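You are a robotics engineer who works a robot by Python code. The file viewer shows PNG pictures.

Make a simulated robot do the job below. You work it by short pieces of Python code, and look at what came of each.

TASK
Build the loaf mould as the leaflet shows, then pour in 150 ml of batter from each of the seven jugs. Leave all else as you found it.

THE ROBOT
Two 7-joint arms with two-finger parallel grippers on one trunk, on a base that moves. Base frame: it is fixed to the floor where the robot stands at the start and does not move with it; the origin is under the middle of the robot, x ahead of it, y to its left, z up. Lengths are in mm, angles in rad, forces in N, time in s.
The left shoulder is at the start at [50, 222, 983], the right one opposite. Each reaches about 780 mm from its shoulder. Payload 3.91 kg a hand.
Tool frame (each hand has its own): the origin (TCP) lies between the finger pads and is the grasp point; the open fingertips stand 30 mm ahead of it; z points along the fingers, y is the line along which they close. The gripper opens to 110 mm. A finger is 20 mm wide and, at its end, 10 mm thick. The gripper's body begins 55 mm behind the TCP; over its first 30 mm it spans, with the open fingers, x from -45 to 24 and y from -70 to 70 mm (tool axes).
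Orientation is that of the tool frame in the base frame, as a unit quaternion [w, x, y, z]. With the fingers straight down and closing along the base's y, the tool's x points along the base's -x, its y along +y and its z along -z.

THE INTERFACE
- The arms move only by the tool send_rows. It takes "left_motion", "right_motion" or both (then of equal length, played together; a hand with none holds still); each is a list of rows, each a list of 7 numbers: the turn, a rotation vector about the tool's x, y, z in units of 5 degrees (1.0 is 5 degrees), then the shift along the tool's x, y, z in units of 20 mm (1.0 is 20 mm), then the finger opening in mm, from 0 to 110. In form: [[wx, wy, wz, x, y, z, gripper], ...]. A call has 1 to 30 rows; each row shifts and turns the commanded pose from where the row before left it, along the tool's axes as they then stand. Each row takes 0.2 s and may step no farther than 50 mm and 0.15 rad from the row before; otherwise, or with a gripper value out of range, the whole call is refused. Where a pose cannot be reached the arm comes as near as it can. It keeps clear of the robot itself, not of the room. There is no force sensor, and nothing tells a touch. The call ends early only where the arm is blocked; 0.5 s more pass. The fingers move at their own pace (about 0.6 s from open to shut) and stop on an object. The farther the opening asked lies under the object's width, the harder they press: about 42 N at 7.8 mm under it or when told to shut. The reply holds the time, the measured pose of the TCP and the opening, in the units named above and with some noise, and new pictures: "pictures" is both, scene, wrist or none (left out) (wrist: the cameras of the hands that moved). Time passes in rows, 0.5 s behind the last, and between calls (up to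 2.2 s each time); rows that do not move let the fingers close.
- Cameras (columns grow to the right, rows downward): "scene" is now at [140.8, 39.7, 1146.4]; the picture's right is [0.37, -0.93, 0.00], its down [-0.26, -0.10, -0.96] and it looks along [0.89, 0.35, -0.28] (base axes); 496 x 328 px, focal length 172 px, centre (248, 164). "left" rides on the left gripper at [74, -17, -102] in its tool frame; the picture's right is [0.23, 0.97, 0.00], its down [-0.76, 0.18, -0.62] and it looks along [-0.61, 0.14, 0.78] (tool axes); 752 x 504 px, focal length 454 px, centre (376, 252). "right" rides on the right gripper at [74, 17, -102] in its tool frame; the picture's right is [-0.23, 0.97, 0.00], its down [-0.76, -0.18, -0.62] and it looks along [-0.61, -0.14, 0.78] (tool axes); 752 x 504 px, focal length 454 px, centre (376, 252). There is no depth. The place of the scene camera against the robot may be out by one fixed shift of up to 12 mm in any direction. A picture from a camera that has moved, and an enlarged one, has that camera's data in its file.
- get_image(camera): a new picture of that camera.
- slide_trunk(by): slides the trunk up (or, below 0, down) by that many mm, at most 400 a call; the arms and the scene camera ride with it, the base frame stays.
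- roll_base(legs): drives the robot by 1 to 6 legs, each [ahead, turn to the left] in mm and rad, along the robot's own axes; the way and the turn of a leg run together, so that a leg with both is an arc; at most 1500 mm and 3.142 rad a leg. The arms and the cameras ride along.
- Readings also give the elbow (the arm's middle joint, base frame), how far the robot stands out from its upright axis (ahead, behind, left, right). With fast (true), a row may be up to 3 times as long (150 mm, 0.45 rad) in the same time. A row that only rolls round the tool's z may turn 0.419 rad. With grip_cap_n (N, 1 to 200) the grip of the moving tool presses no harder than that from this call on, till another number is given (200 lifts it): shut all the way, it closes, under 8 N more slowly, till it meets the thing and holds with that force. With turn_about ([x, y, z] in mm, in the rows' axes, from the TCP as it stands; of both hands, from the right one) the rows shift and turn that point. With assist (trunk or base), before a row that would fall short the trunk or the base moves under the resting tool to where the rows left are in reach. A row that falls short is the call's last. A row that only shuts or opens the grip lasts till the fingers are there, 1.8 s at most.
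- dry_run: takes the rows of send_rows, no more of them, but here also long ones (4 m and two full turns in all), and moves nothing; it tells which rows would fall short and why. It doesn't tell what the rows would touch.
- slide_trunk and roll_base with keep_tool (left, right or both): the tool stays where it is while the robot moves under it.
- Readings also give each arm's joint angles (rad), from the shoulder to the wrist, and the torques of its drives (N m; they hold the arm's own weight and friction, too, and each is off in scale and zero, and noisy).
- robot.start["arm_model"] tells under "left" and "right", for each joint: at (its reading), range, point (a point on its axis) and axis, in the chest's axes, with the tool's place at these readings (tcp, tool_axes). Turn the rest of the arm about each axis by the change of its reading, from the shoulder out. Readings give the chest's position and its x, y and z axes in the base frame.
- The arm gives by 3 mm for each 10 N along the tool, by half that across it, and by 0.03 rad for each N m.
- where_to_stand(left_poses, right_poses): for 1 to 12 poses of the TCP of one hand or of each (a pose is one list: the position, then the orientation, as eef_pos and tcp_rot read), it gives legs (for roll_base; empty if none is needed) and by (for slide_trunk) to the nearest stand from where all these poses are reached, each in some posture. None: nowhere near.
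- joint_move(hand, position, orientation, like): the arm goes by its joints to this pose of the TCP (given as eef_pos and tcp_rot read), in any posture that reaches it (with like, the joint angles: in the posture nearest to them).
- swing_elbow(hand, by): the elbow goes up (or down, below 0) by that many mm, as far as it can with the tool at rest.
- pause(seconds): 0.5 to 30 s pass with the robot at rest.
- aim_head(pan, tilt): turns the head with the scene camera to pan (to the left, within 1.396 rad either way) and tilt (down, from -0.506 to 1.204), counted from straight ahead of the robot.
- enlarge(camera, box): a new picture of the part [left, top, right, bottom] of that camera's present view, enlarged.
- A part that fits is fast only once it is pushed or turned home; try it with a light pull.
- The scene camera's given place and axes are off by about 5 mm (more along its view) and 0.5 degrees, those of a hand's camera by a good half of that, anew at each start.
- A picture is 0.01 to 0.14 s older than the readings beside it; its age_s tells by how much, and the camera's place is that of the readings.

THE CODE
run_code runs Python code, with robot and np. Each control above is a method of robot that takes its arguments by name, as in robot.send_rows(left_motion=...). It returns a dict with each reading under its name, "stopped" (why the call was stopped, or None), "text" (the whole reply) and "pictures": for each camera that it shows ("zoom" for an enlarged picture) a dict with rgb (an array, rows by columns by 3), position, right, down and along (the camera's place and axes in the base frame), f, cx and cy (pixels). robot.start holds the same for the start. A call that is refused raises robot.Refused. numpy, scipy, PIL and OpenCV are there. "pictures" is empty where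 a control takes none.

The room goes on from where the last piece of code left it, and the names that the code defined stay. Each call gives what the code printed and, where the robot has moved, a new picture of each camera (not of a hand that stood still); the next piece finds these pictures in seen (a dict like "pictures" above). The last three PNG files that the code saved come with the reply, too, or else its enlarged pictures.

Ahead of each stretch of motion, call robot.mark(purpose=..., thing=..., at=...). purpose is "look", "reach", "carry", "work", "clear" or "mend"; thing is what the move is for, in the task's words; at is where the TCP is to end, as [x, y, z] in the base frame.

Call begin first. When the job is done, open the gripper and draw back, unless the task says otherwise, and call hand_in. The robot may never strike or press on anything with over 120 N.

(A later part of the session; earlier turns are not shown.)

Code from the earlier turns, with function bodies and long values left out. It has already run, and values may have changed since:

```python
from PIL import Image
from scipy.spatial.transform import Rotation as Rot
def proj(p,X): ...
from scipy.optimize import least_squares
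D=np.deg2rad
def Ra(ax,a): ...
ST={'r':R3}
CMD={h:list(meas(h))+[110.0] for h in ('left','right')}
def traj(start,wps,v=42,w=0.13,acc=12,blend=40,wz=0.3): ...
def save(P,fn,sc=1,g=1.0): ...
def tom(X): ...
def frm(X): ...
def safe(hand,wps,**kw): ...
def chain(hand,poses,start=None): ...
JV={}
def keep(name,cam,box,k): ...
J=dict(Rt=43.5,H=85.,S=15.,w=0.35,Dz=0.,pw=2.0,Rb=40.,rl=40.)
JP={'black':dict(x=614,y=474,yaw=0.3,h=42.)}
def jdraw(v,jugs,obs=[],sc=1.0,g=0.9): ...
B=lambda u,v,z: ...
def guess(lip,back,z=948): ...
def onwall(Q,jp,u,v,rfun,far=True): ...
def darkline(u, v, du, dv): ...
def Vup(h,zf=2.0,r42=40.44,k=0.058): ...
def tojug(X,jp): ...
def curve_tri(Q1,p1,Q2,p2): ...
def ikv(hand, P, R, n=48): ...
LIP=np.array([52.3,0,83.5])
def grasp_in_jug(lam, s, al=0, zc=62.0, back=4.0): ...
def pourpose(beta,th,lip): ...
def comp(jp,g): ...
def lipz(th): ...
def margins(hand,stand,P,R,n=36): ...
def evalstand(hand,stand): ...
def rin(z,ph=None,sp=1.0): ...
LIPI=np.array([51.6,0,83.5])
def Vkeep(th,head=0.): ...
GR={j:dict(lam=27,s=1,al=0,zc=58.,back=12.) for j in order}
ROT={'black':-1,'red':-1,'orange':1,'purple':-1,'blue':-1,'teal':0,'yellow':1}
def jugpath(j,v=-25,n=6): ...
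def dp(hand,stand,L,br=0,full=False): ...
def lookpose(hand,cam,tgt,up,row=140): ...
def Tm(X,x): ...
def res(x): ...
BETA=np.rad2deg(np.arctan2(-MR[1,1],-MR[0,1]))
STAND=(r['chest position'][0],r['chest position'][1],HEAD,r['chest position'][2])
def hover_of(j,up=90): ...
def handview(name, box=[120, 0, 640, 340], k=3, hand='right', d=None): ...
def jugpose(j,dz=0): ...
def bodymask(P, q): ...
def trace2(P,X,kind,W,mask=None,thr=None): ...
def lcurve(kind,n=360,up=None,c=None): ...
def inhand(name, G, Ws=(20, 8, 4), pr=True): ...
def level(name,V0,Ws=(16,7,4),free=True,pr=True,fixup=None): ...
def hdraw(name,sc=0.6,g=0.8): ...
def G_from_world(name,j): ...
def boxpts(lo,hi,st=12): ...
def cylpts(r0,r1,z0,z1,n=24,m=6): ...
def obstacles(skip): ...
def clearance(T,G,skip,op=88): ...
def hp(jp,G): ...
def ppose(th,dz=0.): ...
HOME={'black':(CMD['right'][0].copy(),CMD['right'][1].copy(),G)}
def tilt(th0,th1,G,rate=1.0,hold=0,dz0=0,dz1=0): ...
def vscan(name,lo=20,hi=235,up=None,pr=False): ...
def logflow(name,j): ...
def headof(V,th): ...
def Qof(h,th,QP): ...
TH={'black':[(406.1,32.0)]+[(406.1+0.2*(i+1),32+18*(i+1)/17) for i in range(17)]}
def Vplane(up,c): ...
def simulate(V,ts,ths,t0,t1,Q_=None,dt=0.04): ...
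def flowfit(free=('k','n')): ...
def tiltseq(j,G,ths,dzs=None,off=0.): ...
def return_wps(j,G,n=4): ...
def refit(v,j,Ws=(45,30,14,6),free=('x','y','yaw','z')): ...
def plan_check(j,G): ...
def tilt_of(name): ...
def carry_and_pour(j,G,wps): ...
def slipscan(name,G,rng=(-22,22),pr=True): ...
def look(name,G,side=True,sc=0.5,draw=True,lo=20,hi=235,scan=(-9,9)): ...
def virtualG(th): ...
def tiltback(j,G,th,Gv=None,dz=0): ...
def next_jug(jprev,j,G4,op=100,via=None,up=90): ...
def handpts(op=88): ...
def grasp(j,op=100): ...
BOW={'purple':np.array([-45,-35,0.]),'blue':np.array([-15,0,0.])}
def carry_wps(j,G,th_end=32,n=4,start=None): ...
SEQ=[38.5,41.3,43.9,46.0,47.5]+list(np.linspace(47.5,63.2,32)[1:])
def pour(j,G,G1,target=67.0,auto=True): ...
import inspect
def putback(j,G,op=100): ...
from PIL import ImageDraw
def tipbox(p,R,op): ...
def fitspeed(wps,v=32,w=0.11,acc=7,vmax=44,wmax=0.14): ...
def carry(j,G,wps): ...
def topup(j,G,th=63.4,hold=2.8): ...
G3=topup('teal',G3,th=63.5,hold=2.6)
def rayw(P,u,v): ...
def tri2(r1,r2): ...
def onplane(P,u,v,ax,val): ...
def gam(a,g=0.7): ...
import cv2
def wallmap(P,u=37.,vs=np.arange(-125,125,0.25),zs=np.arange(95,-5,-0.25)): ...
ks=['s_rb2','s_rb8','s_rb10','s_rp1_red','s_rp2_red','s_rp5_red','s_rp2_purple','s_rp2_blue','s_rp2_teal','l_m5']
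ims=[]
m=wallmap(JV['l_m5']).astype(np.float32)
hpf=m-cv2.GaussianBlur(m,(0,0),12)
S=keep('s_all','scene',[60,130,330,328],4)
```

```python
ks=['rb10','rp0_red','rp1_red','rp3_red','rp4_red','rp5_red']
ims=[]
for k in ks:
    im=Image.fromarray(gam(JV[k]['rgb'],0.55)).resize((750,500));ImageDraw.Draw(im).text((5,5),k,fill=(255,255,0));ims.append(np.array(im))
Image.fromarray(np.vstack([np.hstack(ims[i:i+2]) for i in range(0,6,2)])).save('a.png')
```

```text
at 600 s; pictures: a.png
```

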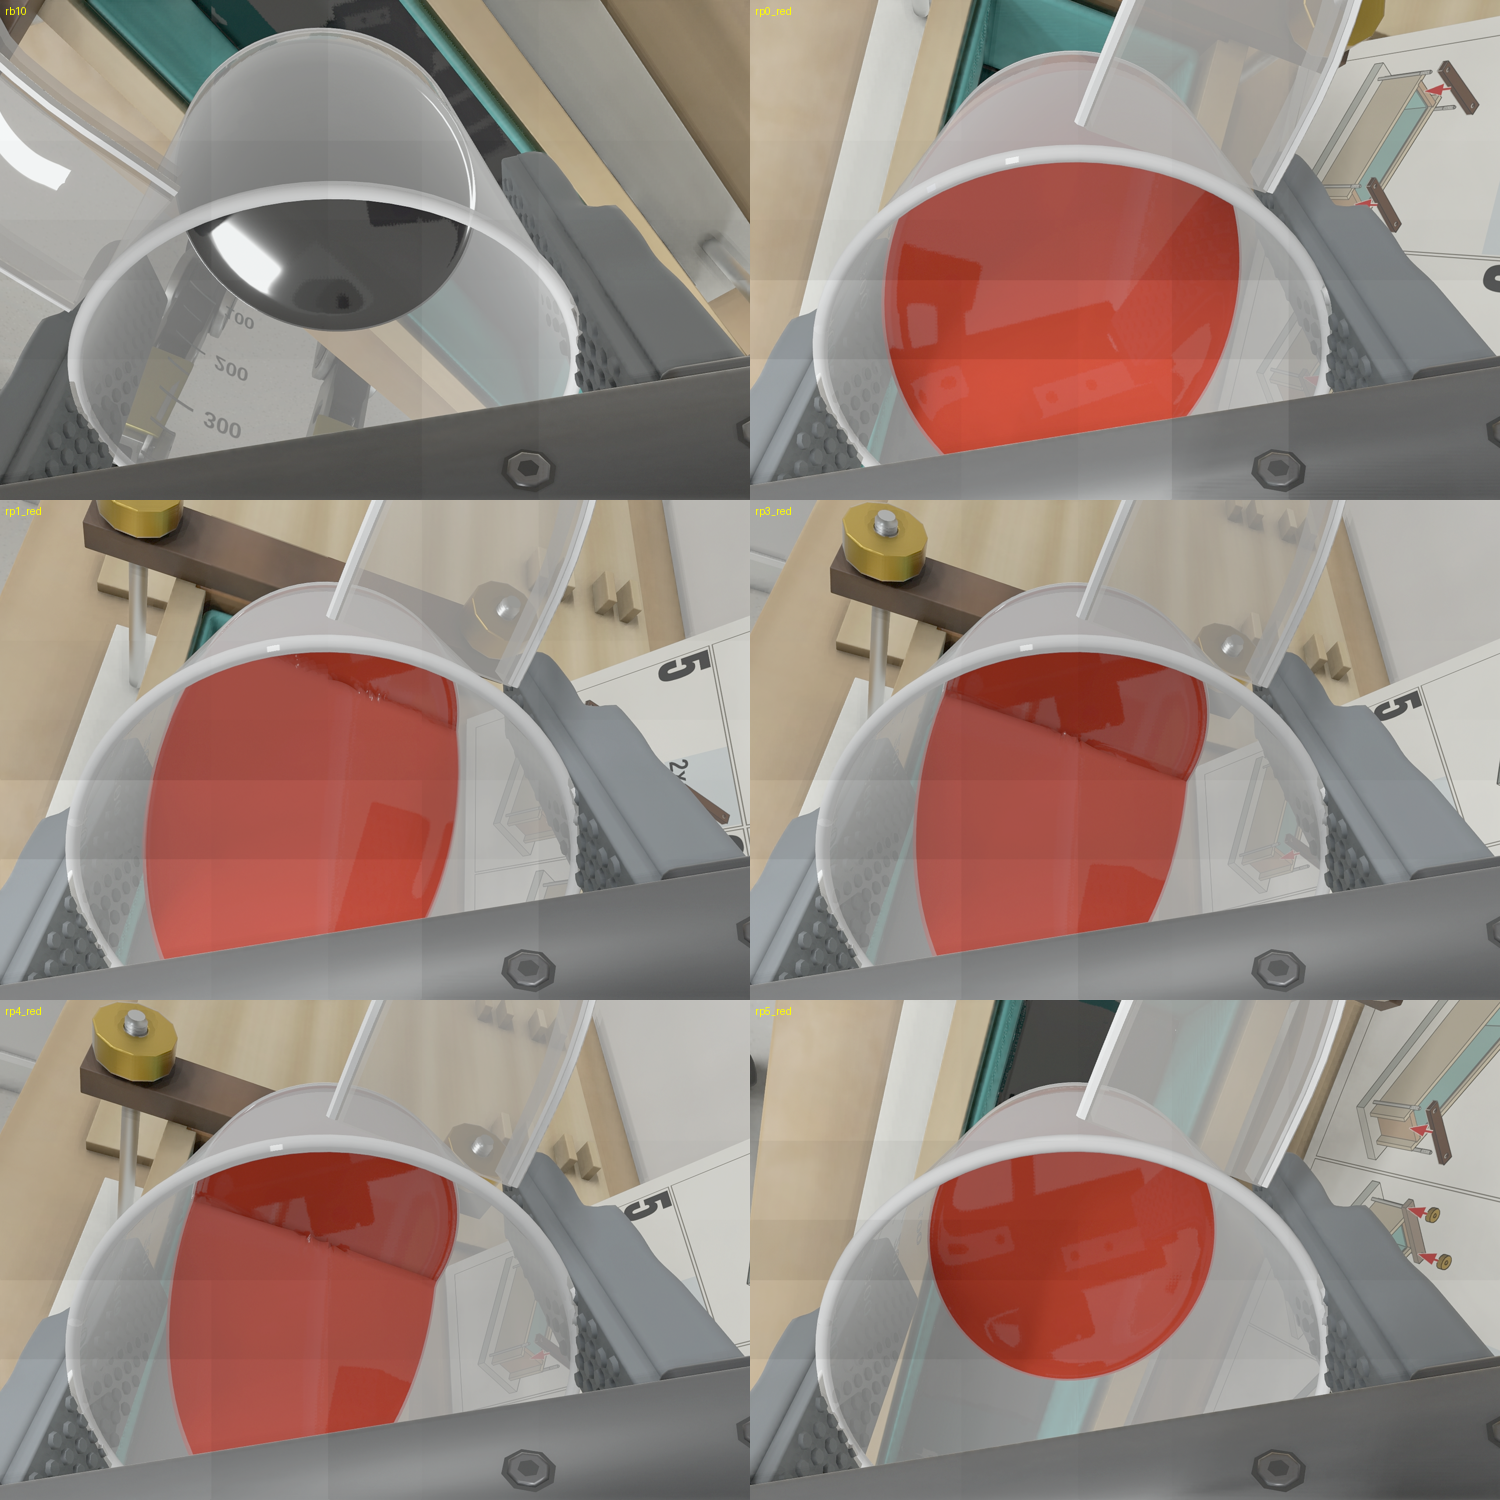

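```python
src=inspect.getsource(putback).replace("gos('right',wps,v=32,w=0.11,acc=7)","gos('right',wps,**fitspeed(wps))");exec(src)
G4=putback('teal',G3)
save(keep('s_tdown','scene',[290,100,490,230],6),'b.png',0.9,0.8)
```

```text
clear [51.43 18.62] [51.43 18.62]
30 rows
t 606.8 right pos [773.6  96.8 922.7] err [-5.38 -0.39 -0.46] roterr(mrad) [ 8.42 -6.45 -6.22] psi 87.9 grip 87.9 chest z 1234.7 stopped None
   q [1.395, 1.314, -1.834, 0.942, -1.41, 1.192, -1.571] tau [6.55, 2.03, 3.79, 0.15, 0.09, -0.26, -0.04] elbow [505.7, 144.2, 1213.2]
slip scan -0.15 score 20.2
rim centre in tool [ -3.71  -0.3  -22.65] slip(mrad) [ 1.58 -0.86 -0.1 ] sd [0.58 0.3 ] n [82, 59] med 0.55
tilt -0.11 side 0.29
jug foot at [773.21  94.11 862.98] home [775.62  94.2  862.55]
V scan 61.5
V 57.8 ml surface tilt 0.86 side 0.37 h at axis 13.44 head at lip -69.28 n 173 med 0.54
poured 154.9
at 607 s; pictures: scene, right, a.png, b.png
```

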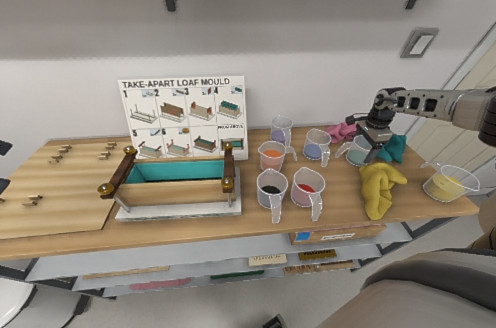

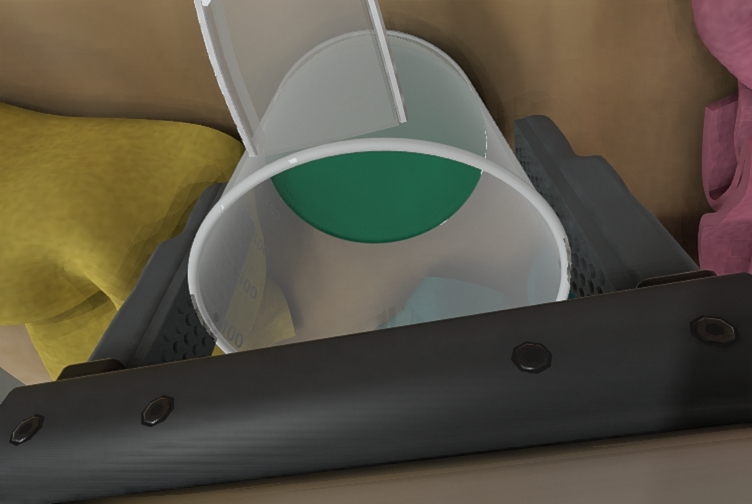

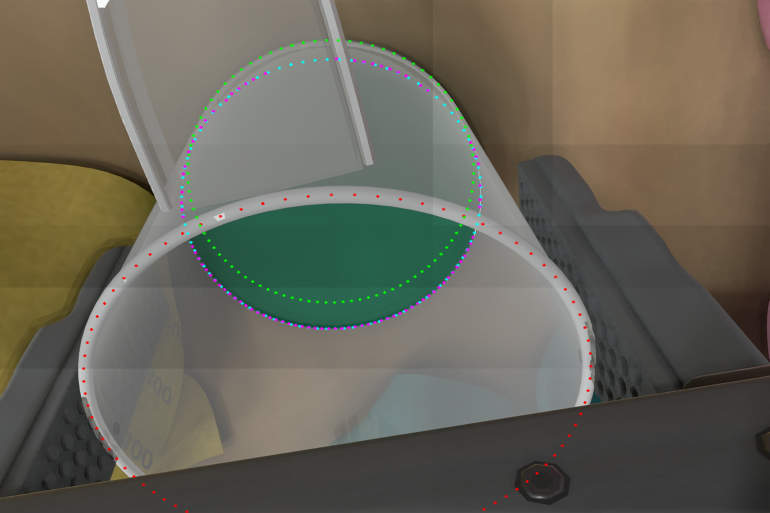

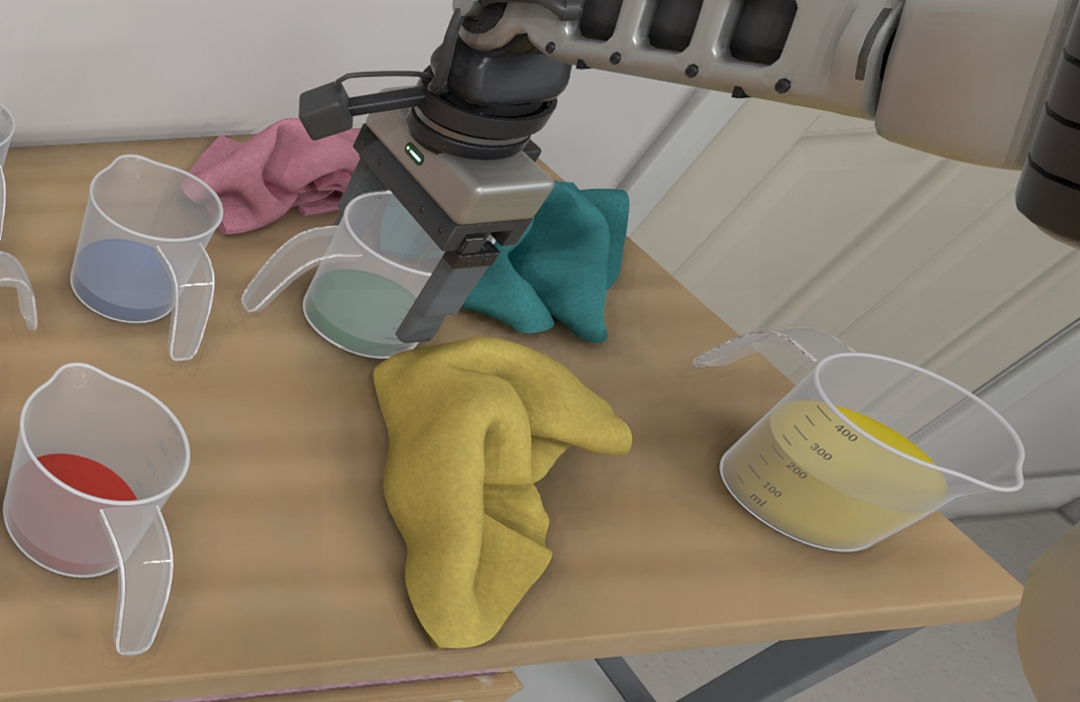

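```python
for lam in(0,6,10,14,17):
    GR['yellow']['lam']=lam
    g=grasp_in_jug(**GR['yellow']);Gy=(-g[1].T@g[0],g[1].T);print(lam,'rim in tool',(Gy[0]+Gy[1]@[0,0,81]).round(1))
    ph,Rh=hover_of('yellow',90);pg,Rg=hover_of('yellow',0)
    p,R,g_=CMD['right'];w_=[(np.array([p[0],p[1],1014]),R,100,None,25),(ph,Rh,100),(pg,Rg,100)]
    wc=carry_wps('yellow',Gy,th_end=36,start=(pg,Rg,0));T=traj([p,R,100],w_,v=36,w=0.13,acc=9);T2=traj([pg,Rg,0],wc,v=36,w=0.13,acc=9)
    Tp=[hp(ppose(t),Gy) for t in(48,60,66)]
    Tall=[T[i][:2] for i in np.linspace(0,len(T)-1,10).round().astype(int)]+[T2[i][:2] for i in np.linspace(0,len(T2)-1,16).round().astype(int)]+Tp
    print(len(T),len(T2),chain('right',Tall)[:200])
    try:
        q=dp('right',STAND,Tall,br=1,full=True);print(q[[7,9,11,14,18,25,-1]].round(2))
    except Exception as e: print(e)
print([ (j['range']) for j in robot.start['arm_model']['right']['joints']] if 'joints' in robot.start['arm_model']['right'] else robot.start['arm_model']['right'].keys())
```

```text
0 rim in tool [  0.   0. -23.]
21 35 every row is in reach
[[ 2.12  1.91 -1.99  0.96 -1.78  1.56 -0.58]
 [ 1.39  1.72 -2.1   0.84 -1.03  1.09 -0.67]
 [ 2.31  1.94 -2.1   0.93 -1.87  1.56 -0.59]
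 [ 1.25  2.02 -1.29  1.6  -1.43  1.55 -0.29]
 [ 1.53  1.44 -1.38  2.15 -1.49  1.69  0.28]
 [ 1.33  0.39 -1.32  1.52 -1.74  1.09 -0.1 ]
 [ 1.36  0.63 -1.65  1.68 -1.39  0.25 -0.41]]
6 rim in tool [ -3.    0.  -22.8]
21 35 every row is in reach
[[ 1.82  1.79 -1.96  0.87 -1.58  1.52 -0.58]
 [ 1.23  1.62 -2.02  0.73 -0.99  1.17 -0.69]
 [ 1.83  1.77 -2.07  0.83 -1.5   1.45 -0.58]
 [ 0.91  2.01 -1.11  1.55 -1.33  1.52 -0.3 ]
 [ 0.96  1.28 -0.74  2.09 -1.56  1.95  0.31]
 [ 1.03  0.15 -0.81  1.46 -2.14  1.56 -0.24]
 [ 0.5  -0.32  0.01  1.67 -2.54  1.61 -0.9 ]]
10 rim in tool [ -5.    0.  -22.6]
21 35 every row is in reach
[[ 0.71  1.71 -1.29  0.79 -1.18  1.39 -0.63]
 [-0.49  1.47 -0.04  0.63 -1.29  1.33 -0.66]
 [ 0.91  1.67 -1.5   0.76 -1.18  1.37 -0.63]
 [ 1.01  1.94 -1.14  1.51 -1.42  1.66 -0.28]
 [ 1.54  1.32 -1.4   2.05 -1.46  1.85  0.31]
 [ 1.16  0.19 -0.97  1.41 -2.01  1.52 -0.17]
 [ 1.1   0.55 -1.21  1.67 -1.77  0.74 -0.23]]
14 rim in tool [ -7.    0.  -22.1]
21 35 every row is in reach
[[ 0.42  1.66 -1.01  0.71 -1.21  1.46 -0.64]
 [ 0.39  1.46 -1.01  0.51 -1.23  1.38 -0.7 ]
 [ 1.92  1.62 -2.34  0.66 -1.4   1.5  -0.63]
 [ 1.14  1.88 -1.19  1.48 -1.51  1.79 -0.26]
 [ 1.53  1.27 -1.41  2.01 -1.45  1.91  0.32]
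 [ 1.05  0.04 -0.75  1.36 -2.25  1.73 -0.27]
 [ 0.56 -0.28 -0.07  1.65 -2.6   1.67 -0.8 ]]
17 rim in tool [ -8.5   0.  -21.7]
21 35 every row is in reach
[[-0.49  1.48  0.35  0.63 -1.68  1.66 -0.64]
 [ 0.44  1.37 -0.78  0.37 -1.53  1.5  -0.74]
 [ 1.84  1.54 -2.44  0.58 -1.24  1.5  -0.67]
 [ 1.33  1.82 -1.31  1.45 -1.59  1.9  -0.26]
 [ 1.53  1.24 -1.41  1.98 -1.44  1.96  0.33]
 [ 1.   -0.08 -0.6   1.32 -2.44  1.86 -0.36]
 [ 0.58 -0.36 -0.01  1.64 -2.72  1.74 -0.85]]
dict_keys(['at', 'range', 'point', 'axis', 'slides', 'tcp', 'tool_axes'])
at 607 s; pictures: scene
```

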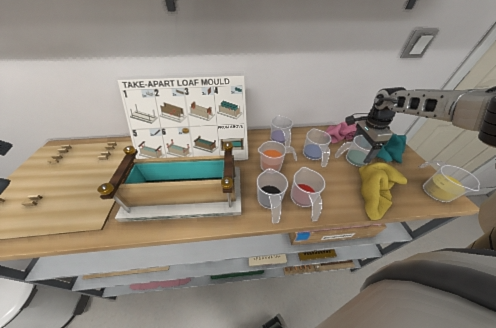

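```python
def grasp_in_jug(lam,s,al=0,zc=62.,back=4.,xo=0.):
    z=np.array([np.sin(D(lam)),0,-np.cos(D(lam))]);x=s*np.array([np.cos(D(lam)),0,np.sin(D(lam))]);R=Ra(2,D(al))@np.array([x,np.cross(z,x),z]).T
    return np.array([0,0,zc])-R[:,2]*back+R[:,0]*xo,R
GR['yellow'].update(lam=6,xo=6.5,zc=54.);GR['orange'].update(xo=4.5,zc=54.)
for j in('yellow','orange'):
    g=grasp_in_jug(**GR[j]);Gy=(-g[1].T@g[0],g[1].T);print('rim in tool',(Gy[0]+Gy[1]@[0,0,81]).round(1))
JP['yellow'].update(x=593.,y=-86.)
next_jug('teal','yellow',G4)
save(keep('s_yh','scene',[380,100,496,230],6),'b.png',1.0,0.8)
```

```text
rim in tool [ -9.3   0.  -20.9]
rim in tool [ -9.2   0.  -20.6]
clear 35.0 [ 3.  3.  3. 26. 34. 34. 35. 41. 59. 81. 60. 47. 40. 36. 35. 35. 35. 35.]
t 607.3 right pos [773.   97.  920.6] err [-5.98 -0.19 -2.56] roterr(mrad) [ 9.85 -5.06 -6.28] psi 87.9 grip 99.7 chest z 1234.6 stopped None
   q [1.388, 1.311, -1.834, 0.941, -1.407, 1.187, -1.571] tau [6.82, 2.96, 4.02, -0.34, -0.08, -0.17, -0.08] elbow [507.6, 145.2, 1212.2]
18 rows
t 611.8 right pos [ 592.1  -84.5 1007.9] err [-7.99  1.5  -3.99] roterr(mrad) [ 1.58 -8.7  -8.57] psi -0.5 grip 99.7 chest z 1234.5 stopped None
   q [1.557, 1.785, -1.74, 0.871, -1.499, 1.517, -0.565] tau [0.67, -0.33, 3.51, -0.21, 0.02, -0.03, -0.15] elbow [380.3, 88.2, 1234.0]
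yellow.x 593.730(0.24)  yellow.y -91.370(0.23)  yellow.yaw 7.782(1.70)  yellow.z 865.534(0.51)
rms 1.6044230926575682
moved [0.73, -5.37, 2.93, 4.64]
at 612 s; pictures: scene, right, a.png, b.png
```

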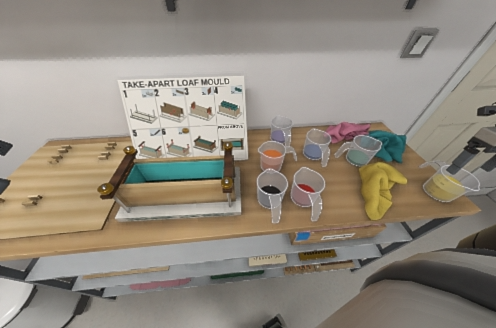

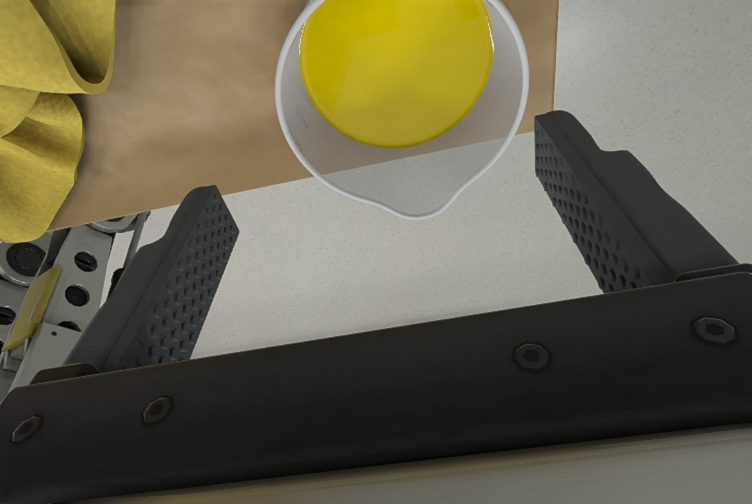

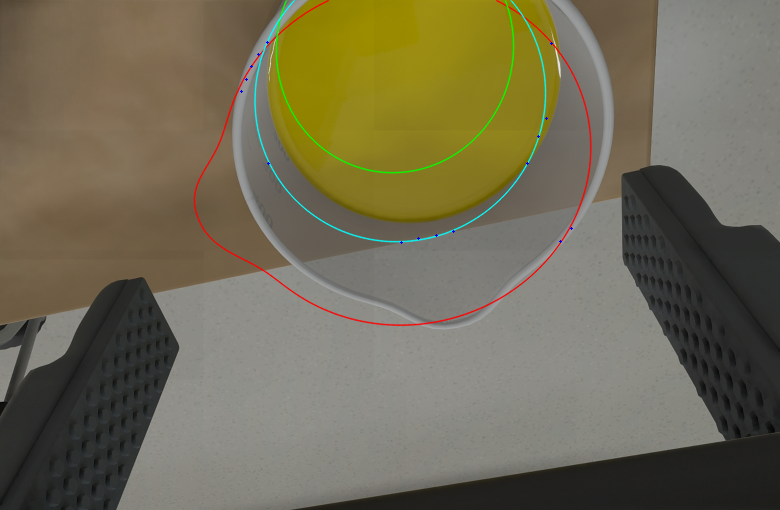

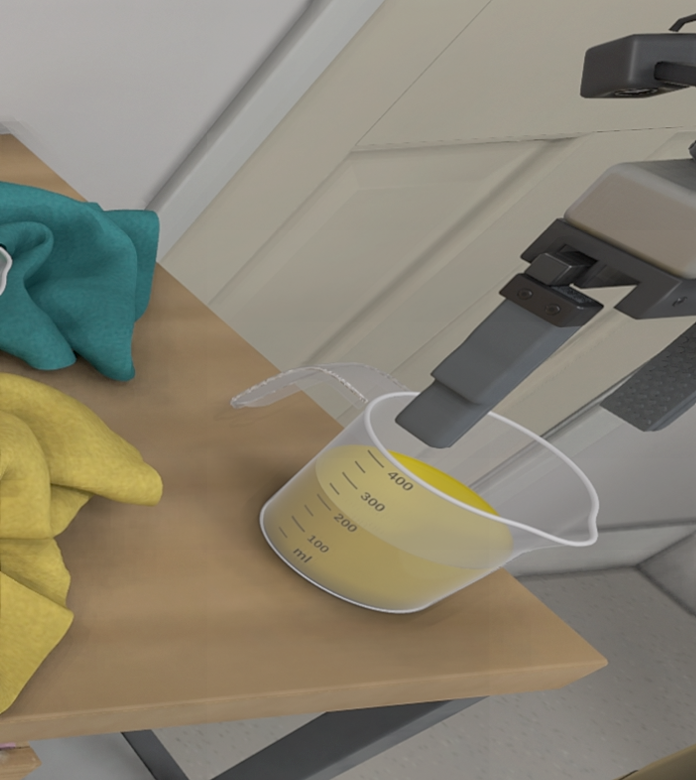

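```python
P=JV['rh_yellow'];pts=np.array([[238,130],[252,200],[300,268],[608,120],[596,40],[590,200],[540,265],[250,60]])*2.
def onz(P,u,v,z):
    o,d=rayw(P,u,v);return o+d*(z-o[2])/d[2]
for z in(940,943.5,947):
    X=np.array([onz(P,u,v,z) for u,v in pts])[:,:2];f=least_squares(lambda c:np.linalg.norm(X-c[:2],axis=1)-c[2],[595,-90,44]);print(z,f.x.round(1))
    if z==943.5: c0=f.x
JP['yellow'].update(x=c0[0],y=c0[1],yaw=np.pi,z=862.6,h=44.1)
obs=refit('rh_yellow','yellow');Image.fromarray(jdraw('rh_yellow',['yellow'],obs,sc=0.5)).save('a.png');print(JV['rh_yellow']['d'])
```

```text
940 [594.8 -96.3  45.7]
943.5 [596.5 -96.4  44.7]
947 [598.3 -96.5  43.7]
yellow.x 597.795(0.08)  yellow.y -96.205(0.04)  yellow.yaw 3.162(0.01)  yellow.z 862.729(0.13)
rms 0.513561272360126
[-8.44  1.72 -5.54  2.45 -8.01 -8.26]
at 612 s; pictures: a.png
```

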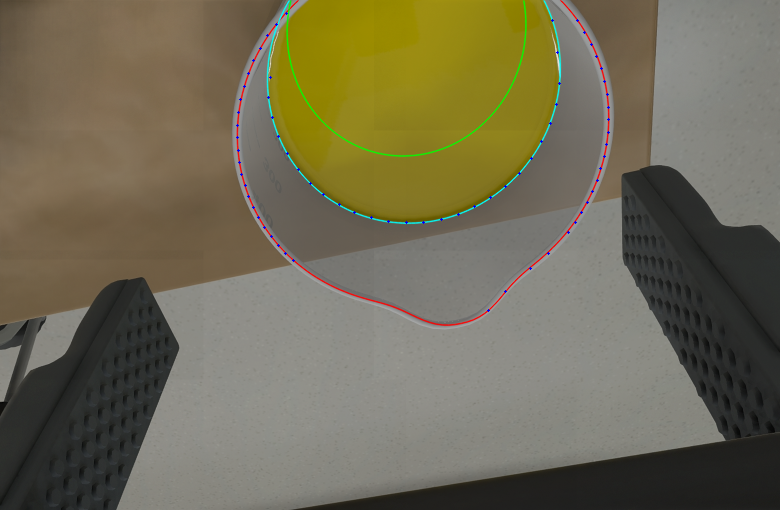

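```python
src=inspect.getsource(grasp).replace("[0.7,0.7,0.5]","[0.85,0.8,0.7]").replace("p[2]-20","p[2]-16");exec(src)
G=grasp('yellow')
wps=plan_check('yellow',G)
```

```text
7 rows
t 613.6 right pos [605.5 -96.1 920. ] err [-6.56  1.34 -5.89] roterr(mrad) [ 6.79 -6.63 -6.72] psi 0.8 grip 99.7 chest z 1234.5 stopped None
   q [1.251, 1.496, -2.196, 0.492, -0.768, 1.225, -0.831] tau [2.11, 4.97, 1.0, -3.51, -0.01, -0.05, -0.14] elbow [453.3, 113.6, 1216.0]
t 614.5 right pos [605.4 -96.2 920. ] err [-6.66  1.24 -5.89] roterr(mrad) [ 6.81 -8.63 -6.72] psi 0.8 grip 86.9 chest z 1234.5 stopped None
   q [1.248, 1.494, -2.196, 0.49, -0.766, 1.225, -0.833] tau [2.48, 5.35, 1.33, -2.8, -0.01, 0.01, -0.09] elbow [456.2, 114.3, 1209.1]
rim centre in tool [ -9.61  -0.16 -23.58] slip(mrad) [-0.33 -2.14  0.04] sd [0.55 0.42] n [80, 61] med 0.26
tilt -0.12 side 0.02
V scan 214.8
V 212.3 ml surface tilt 0.32 side 0.07 h at axis 43.66 head at lip -39.55 n 189 med 0.56
40 rows, clear [51.76 22.72] after lift [51.76 22.72]
pour clear [54.74 23.65]
every row is in reach
q at lift, 36, 66: [[0.12, 1.26, 0.37, 0.43, -2.23, 1.55, -0.83], [1.14, 0.21, -0.97, 1.44, -1.99, 1.44, -0.17], [1.08, 0.56, -1.2, 1.67, -1.71, 0.66, -0.28]]
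at 615 s; pictures: scene, right, a.png
```

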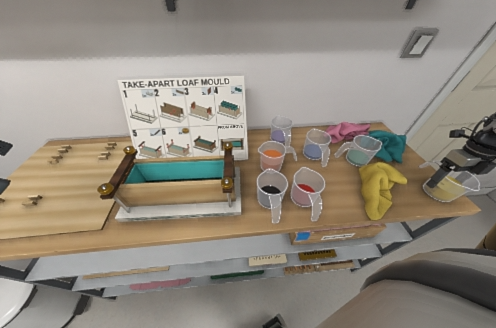

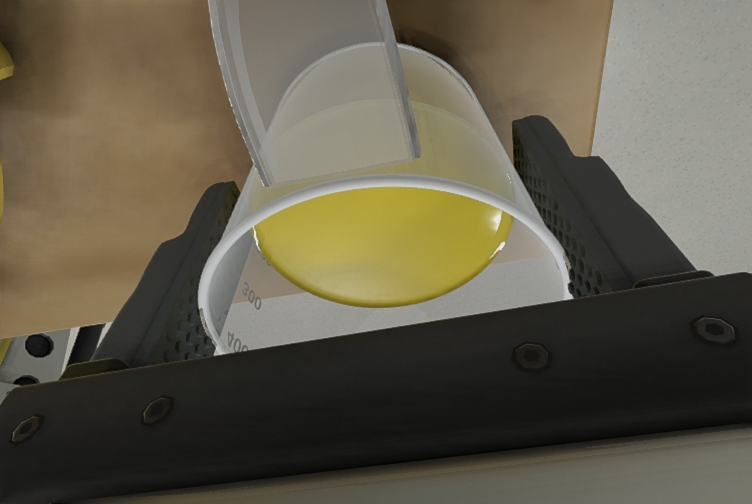

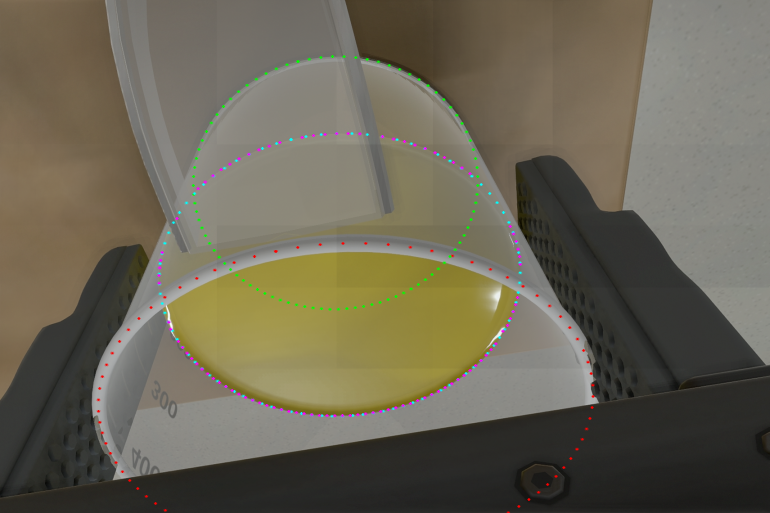

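```python
TOPOFF={'yellow':np.array([0,80.,0])}
def carry_wps(j,G,th_end=32,n=4,start=None):
    p0,R0=jugpose(j);y0=np.rad2deg(JP[j]['yaw']);dy=(BETA-y0+180)%360-180
    if ROT[j]*dy<0: dy+=360*ROT[j]
    of=TOPOFF.get(j,np.zeros(3));top=np.array([p0[0],p0[1],1032.])+of;pe,Re=ppose(16,32);L=[]
    for t in np.linspace(0,1,n+1)[1:]: L.append((top*(1-t)+pe*t+np.sin(np.pi*t)*BOW.get(j,np.zeros(3)),Ra(2,D(y0+dy*t))@Ra(1,D(16*max(0,2*t-1)))))
    p,R,g=CMD['right'] if start is None else start
    return [(p+of+[0,0,top[2]-p0[2]],R,0,None,60)]+[hp(x,G)+(0,None,40) for x in L]+[hp(ppose(th_end),G)+(0,)]
def return_wps(j,G,n=4):
    ph,Rh,G0=HOME[j];W_=carry_wps(j,G,start=(ph,Rh,0));jp=(ph+Rh@G0[0],Rh@G0[1]);pe,Re=hp(jp,G)
    top=W_[0][0];of=TOPOFF.get(j,np.zeros(3))
    return [(w[0],w[1],0,None,40) for w in W_[1:n][::-1]]+[(np.array([pe[0],pe[1],top[2]])+of,Re,0,None,50),(pe+[0,0,22],Re,0,None,10),(pe+[0,0,-0.3],Re,0,7)]
wps=plan_check('yellow',G)
wps=[(CMD['right'][0]+[0,0,20],CMD['right'][1],0,None,10)]+wps
kw=fitspeed(wps,vmax=46);T=traj(CMD['right'],wps,**kw);print(kw,len(T),clearance(T,G,'yellow').min(0),safe('right',wps,**kw))
G1=carry('yellow',G,wps)
```

```text
38 rows, clear [51.74 22.72] after lift [51.74 22.72]
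pour clear [54.74 23.65]
every row is in reach
q at lift, 36, 66: [[1.21, 1.49, -2.09, 0.48, -0.84, 1.25, -0.82], [1.19, 0.25, -1.05, 1.44, -1.92, 1.38, -0.15], [1.16, 0.58, -1.31, 1.67, -1.66, 0.59, -0.27]]
{'v': np.float64(42.5), 'w': np.float64(0.1325), 'acc': np.float64(9.25)} 30 [52.26 22.72] True
{'v': np.float64(42.0), 'w': np.float64(0.135), 'acc': np.float64(9.5)}
30 rows
t 621.0 right pos [ 680.6  783.9 1066.7] err [1.43 0.75 0.52] roterr(mrad) [  5.99  -0.8  -12.67] psi 86.2 grip 86.9 chest z 1237.9 stopped None
   q [1.389, 0.321, -1.332, 1.442, -1.716, 1.187, -0.084] tau [14.16, -1.16, 6.24, 1.62, 0.08, -0.72, -0.16] elbow [616.6, 406.4, 1192.1]
slip scan -2.1 score 23.3
rim centre in tool [ -9.33  -0.19 -23.97] slip(mrad) [ 0.37  2.99 -0.05] sd [0.51 0.  ] n [77, 62] med 0.14
tilt 34.44 side 0.05
scan V 217.8 score 24.7 head -3.38
V 216.1 ml surface tilt 33.55 side 0.69 h at axis 43.76 head at lip -4.61 n 107 med 0.44
lip in mould frame [  0.73 -25.87 168.46] slip deg [ 0.02 -1.93 -0.  ]
at 621 s; pictures: scene, right, b.png, a.png
```

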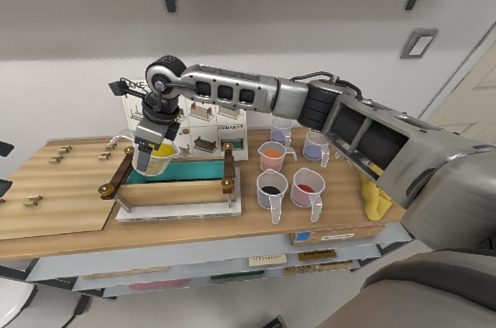

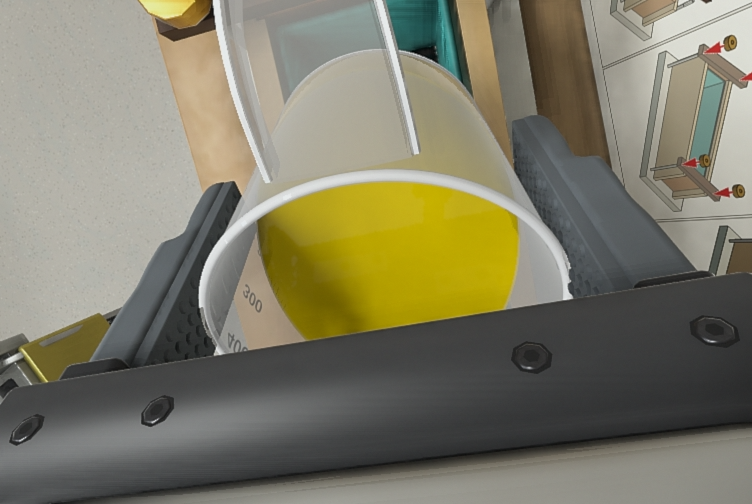

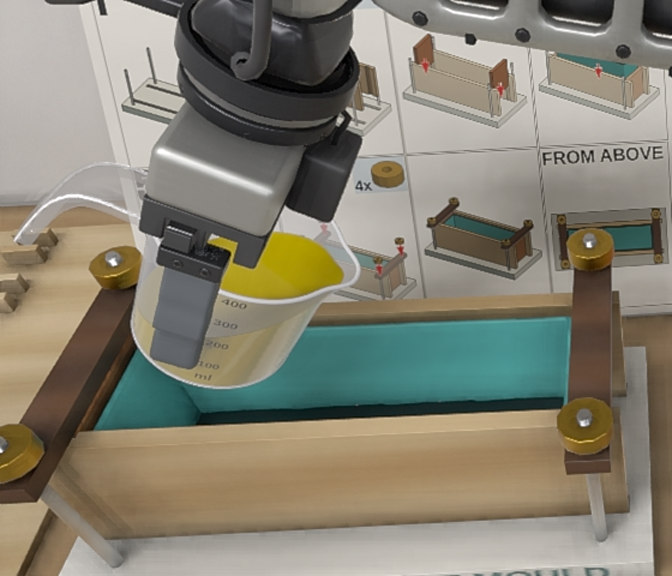

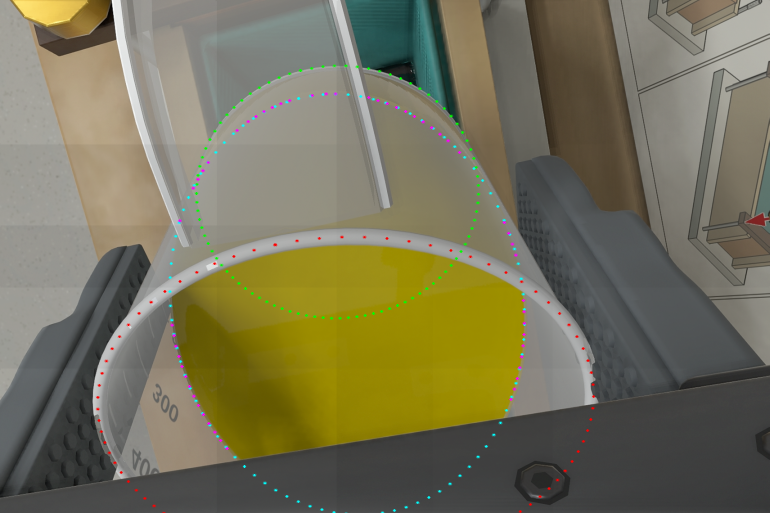

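```python
def pourA(j,G1):
    t0=tilt_of('rp0_'+j);Gv=virtualG(t0);TH[j]=[(ST['r']['time'],t0)]
    robot.mark(purpose='work',thing=j+' batter into the mould',at=[float(v) for v in hp(ppose(63),Gv)[0]])
    T=[hp(ppose(t),Gv) for t in SEQ[::3]+[66,69]];c=clearance(T,G1,j);assert c.min()>12 and chain('right',T).startswith('every'),(c.min(0))
    tiltseq(j,Gv,SEQ[:18])
    Z=robot.enlarge(camera='left',box=[280,20,500,168])['pictures']['zoom'];JV['lz_'+j]=Z
    Z2=robot.enlarge(camera='scene',box=[120,135,230,208])['pictures']['zoom'];JV['sz_'+j]=Z2
    Image.fromarray(gam(Z['rgb'])).save('b.png');Image.fromarray(gam(Z2['rgb'])).save('c.png')
    nm='rpm_'+j;G2,v=look(nm,G1,side=False,lo=110,hi=190,scan=(-7,3),sc=0.45)
    return Gv,G2
Gv,Gm=pourA('yellow',G1)
```

```text
t 625.1 right pos [ 680.4  773.7 1064.3] err [ 1.61 -1.39  0.51] roterr(mrad) [  8.21  -9.46 -13.18] psi 86.7 grip 86.4 chest z 1237.9 stopped None
   q [1.203, 0.492, -1.243, 1.628, -1.773, 0.852, -0.145] tau [13.21, -0.3, 6.73, 2.79, 0.06, -1.25, -0.14] elbow [604.2, 348.2, 1145.0]
tail 0.45
slip scan -2.5 score 6.9
rim centre in tool [-11.03  -0.7  -14.19] slip(mrad) [-0.28 -2.95  0.02] sd [1.49 0.75] n [43, 17] med 0.87
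tilt 51.50 side 0.47
scan V 139.6 score -0.9 head 4.54
V 133.6 ml surface tilt 51.22 side 2.07 h at axis 24.66 head at lip 3.38 n 8 med 0.55
at 625 s; pictures: scene, right, b.png, c.png, a.png
```

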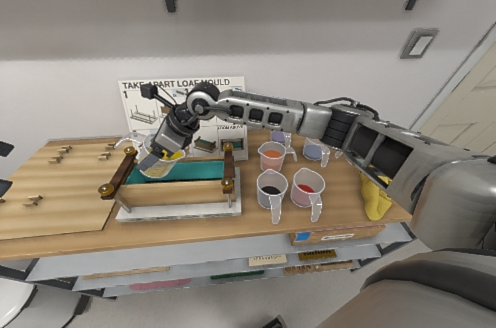

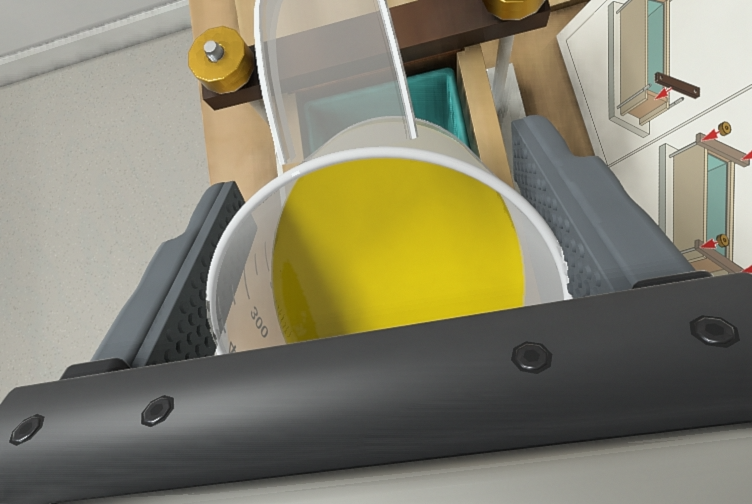

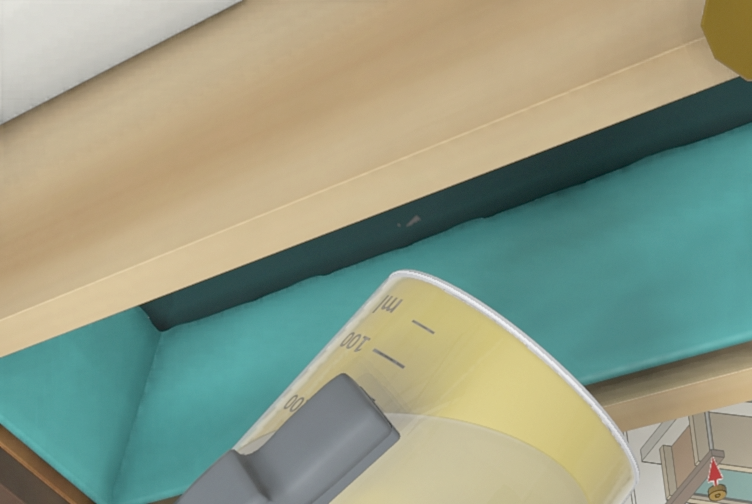

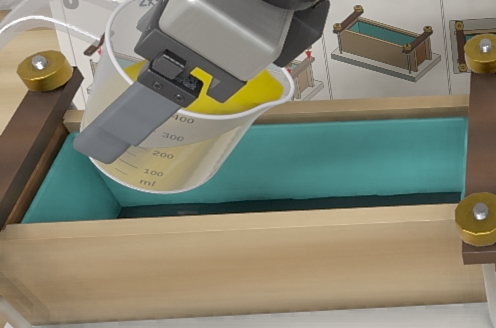

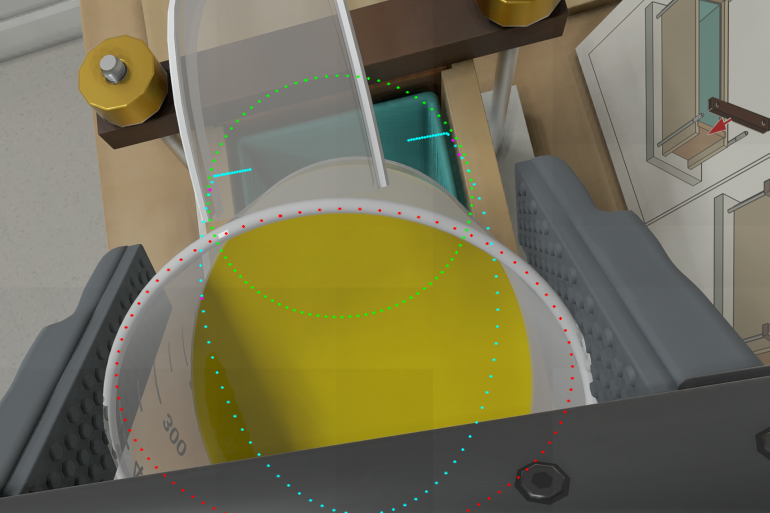

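```python
nm='rpm_yellow';Gm=inhand(nm,slipscan(nm,G1,(-30,0)),Ws=(30,20,10,5,3));v,c,s_,up=vscan(nm,150,235);print(v,s_,c-up@LIPI);level(nm,v,Ws=(4,3));Image.fromarray(hdraw(nm,0.5)).save('a.png')
print('slip',np.rad2deg(Rot.from_matrix(Gm[1]@G[1].T).as_rotvec()))
hp_,hR=JV[nm]['hand'];print('lip',tom(hp_+hR@(Gm[0]+Gm[1]@LIP)),'clear',clearance([(hp_,hR)],Gm,'yellow'))
save(keep('s_rpm_yellow','scene',[105,75,245,215],6),'b.png',1.0,0.8)
```

```text
slip scan -18.6 score 24.0
rim centre in tool [ -9.85  -0.19 -24.23] slip(mrad) [ 0.3  16.58 -0.01] sd [0.77 0.38] n [62, 47] med 0.1
tilt 36.52 side 0.45
224.56985473632812 23.274689 -0.16808320529065668
V 217.5 ml surface tilt 37.67 side 1.48 h at axis 43.70 head at lip 0.03 n 69 med 0.46
slip [  0.04 -19.58  -0.  ]
lip [  1.16 -38.17 156.51] clear [[58.86 14.07]]
at 625 s; pictures: a.png, b.png
```

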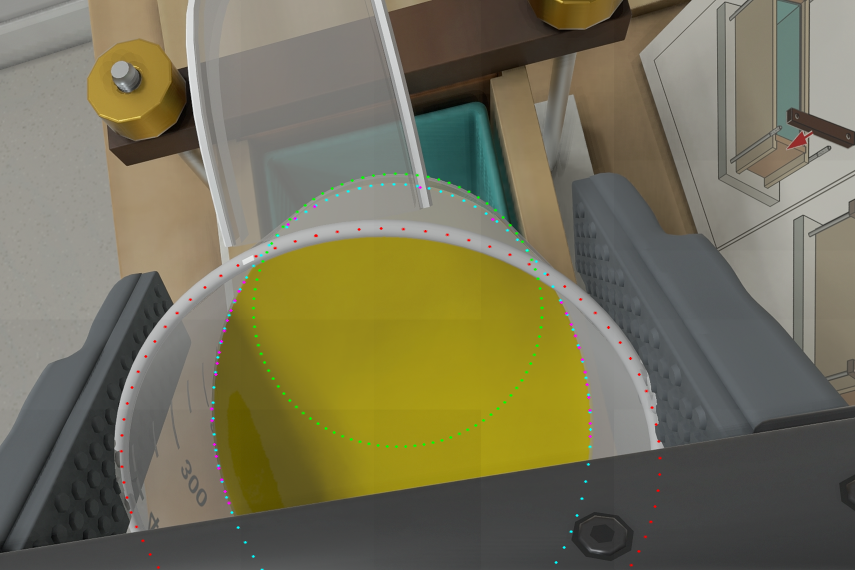

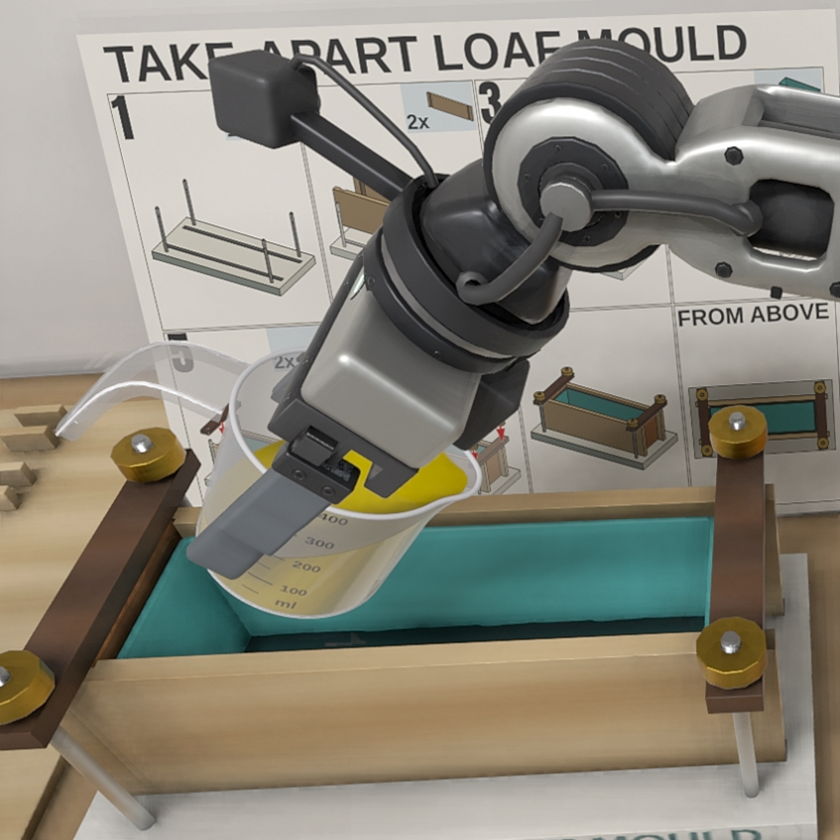

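```python
for k,P in JV.items():
    if 'G' in P and P.get('cam')=='right':
        p,R=P['G'];a=R[:,2];rim=p+R@[0,0,82.7];up=(P['hand'][1]@R)[2]
        print('%-14s t %.0f lean %.1f al %.0f rim (%.1f %.1f) tilt %.1f V %s'%(k,P['t'],np.rad2deg(np.arctan2(-a[0],-a[2])),np.rad2deg(np.arctan2(R[1,0],-R[0,0])),rim[0],rim[2],np.rad2deg(np.arctan2(-up[0],up[2])),round(P.get('V',0))))
print(J)
# gravity torque of the batter about the rim-centre axis along the pour
zz,xx,yy=np.meshgrid(np.arange(3,83,1.),np.arange(-45,46,1.),np.arange(-45,46,1.),indexing='ij');rr_=36+(43-36)*(zz-3)/80;m_=xx**2+yy**2<rr_**2;Pz,Px=zz[m_],xx[m_]
for th,V in((20,215),(30,215),(36.5,215),(40,212),(44,205),(47.5,190),(50,172),(54,140),(58,112),(63,80)):
    h=-np.sin(D(th))*Px+np.cos(D(th))*Pz;i=np.argsort(h)[:int(V*1000)];cx,cz=Px[i].mean(),Pz[i].mean()-82
    d=cx*np.cos(D(th))+cz*np.sin(D(th));dj=-12*np.cos(D(th))-42*np.sin(D(th));print(th,V,round(d,1),'torque mNm',round(-9.81*(V*d+80*dj)/1000,1))
```

```text
rb1            t 400 lean 5.3 al 32 rim (-2.5 -24.2) tilt 0.1 V 214
rb2            t 406 lean 5.1 al 32 rim (-2.5 -24.2) tilt 32.0 V 215
rb3            t 410 lean 5.1 al 32 rim (-2.7 -23.7) tilt 49.7 V 187
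rb4            t 410 lean 5.1 al 32 rim (-2.6 -23.7) tilt 49.7 V 194
rb5            t 411 lean 5.0 al 32 rim (-2.6 -23.8) tilt 49.7 V 174
rb6            t 412 lean 5.1 al 32 rim (-2.7 -23.7) tilt 49.7 V 168
rb7            t 412 lean 5.0 al 32 rim (-2.6 -23.7) tilt 49.7 V 164
rb8            t 418 lean 4.5 al 32 rim (-2.5 -24.3) tilt 60.8 V 99
rb9            t 419 lean 4.5 al 32 rim (-2.6 -24.3) tilt 63.8 V 77
rb10           t 424 lean 4.9 al 32 rim (-2.5 -24.2) tilt 12.3 V 65
r_black_down   t 430 lean 4.8 al 32 rim (-2.5 -24.2) tilt 0.1 V 62
rg_red         t 437 lean 0.4 al -32 rim (0.6 -24.4) tilt 0.1 V 214
rp0_red        t 443 lean -1.6 al -32 rim (0.6 -24.8) tilt 34.1 V 218
rp1_red        t 449 lean -7.1 al -32 rim (0.5 -24.4) tilt 54.8 V 133
rp2_red        t 458 lean -7.2 al -32 rim (0.6 -24.4) tilt 54.7 V 112
rp3_red        t 471 lean -7.3 al -32 rim (0.4 -24.1) tilt 62.3 V 77
rp4_red        t 471 lean -7.4 al -32 rim (0.4 -24.1) tilt 62.2 V 70
rp5_red        t 483 lean -7.2 al -32 rim (0.7 -24.7) tilt 12.4 V 63
r_red_down     t 488 lean -7.3 al -32 rim (0.5 -24.5) tilt 0.1 V 63
rg_purple      t 495 lean 20.3 al 0 rim (-9.4 -17.6) tilt -0.3 V 213
rp0_purple     t 501 lean 20.3 al 0 rim (-9.2 -17.9) tilt 36.0 V 217
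rp1_purple     t 509 lean 20.5 al 0 rim (-9.6 -16.8) tilt 63.3 V 74
rp2_purple     t 518 lean 20.1 al 0 rim (-9.3 -17.5) tilt 12.0 V 64
r_purple_down  t 524 lean 20.1 al 0 rim (-9.4 -17.5) tilt -0.2 V 61
rg_blue        t 530 lean 17.3 al 0 rim (-10.1 -23.5) tilt -0.2 V 214
rp0_blue       t 537 lean 17.3 al 0 rim (-9.9 -23.8) tilt 36.1 V 218
rp1_blue       t 545 lean 17.5 al 0 rim (-10.3 -22.7) tilt 63.4 V 73
rp2_blue       t 554 lean 17.3 al 0 rim (-10.0 -23.5) tilt 12.0 V 64
r_blue_down    t 560 lean 17.3 al 0 rim (-10.1 -23.4) tilt -0.2 V 62
rg_teal        t 567 lean 7.7 al 0 rim (-3.9 -22.8) tilt -0.1 V 212
rp0_teal       t 574 lean 6.4 al 0 rim (-3.7 -22.8) tilt 35.1 V 219
rp1_teal       t 582 lean 4.2 al 0 rim (-4.0 -22.1) tilt 61.0 V 93
rp2_teal       t 600 lean 3.7 al 0 rim (-3.8 -22.5) tilt 11.9 V 65
r_teal_down    t 607 lean 3.5 al 0 rim (-3.7 -22.6) tilt -0.1 V 58
rg_yellow      t 614 lean 5.4 al 0 rim (-9.6 -23.6) tilt -0.1 V 212
rp0_yellow     t 621 lean 3.5 al 0 rim (-9.3 -24.0) tilt 34.4 V 216
rpm_yellow     t 625 lean -14.1 al 0 rim (-9.8 -24.2) tilt 36.5 V 217
{'Rt': np.float64(43.64439752188147), 'H': np.float64(82.69627304338952), 'S': np.float64(8.706491511118568), 'w': np.float64(0.2980845450824451), 'Dz': np.float64(-0.0924139757688469), 'pw': np.float64(2.434651704692169), 'Rb': np.float64(38.605669565813216), 'rl': np.float64(40.43990854160475), 'k': 0.056, 'r44': 41.21, 'kk': 0.056, 'zf': 1.45, 'Rf': 39.3}
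20 215 -15.3 torque mNm 52.5
30 215 -22.0 torque mNm 71.0
36.5 215 -25.5 torque mNm 81.1
40 212 -27.3 torque mNm 85.1
44 205 -29.1 torque mNm 88.1
47.5 190 -30.6 torque mNm 87.7
50 172 -31.6 torque mNm 84.6
54 140 -33.1 torque mNm 77.7
58 112 -34.7 torque mNm 71.1
63 80 -37.2 torque mNm 62.8
at 625 s; pictures: none, as the robot has not moved
```

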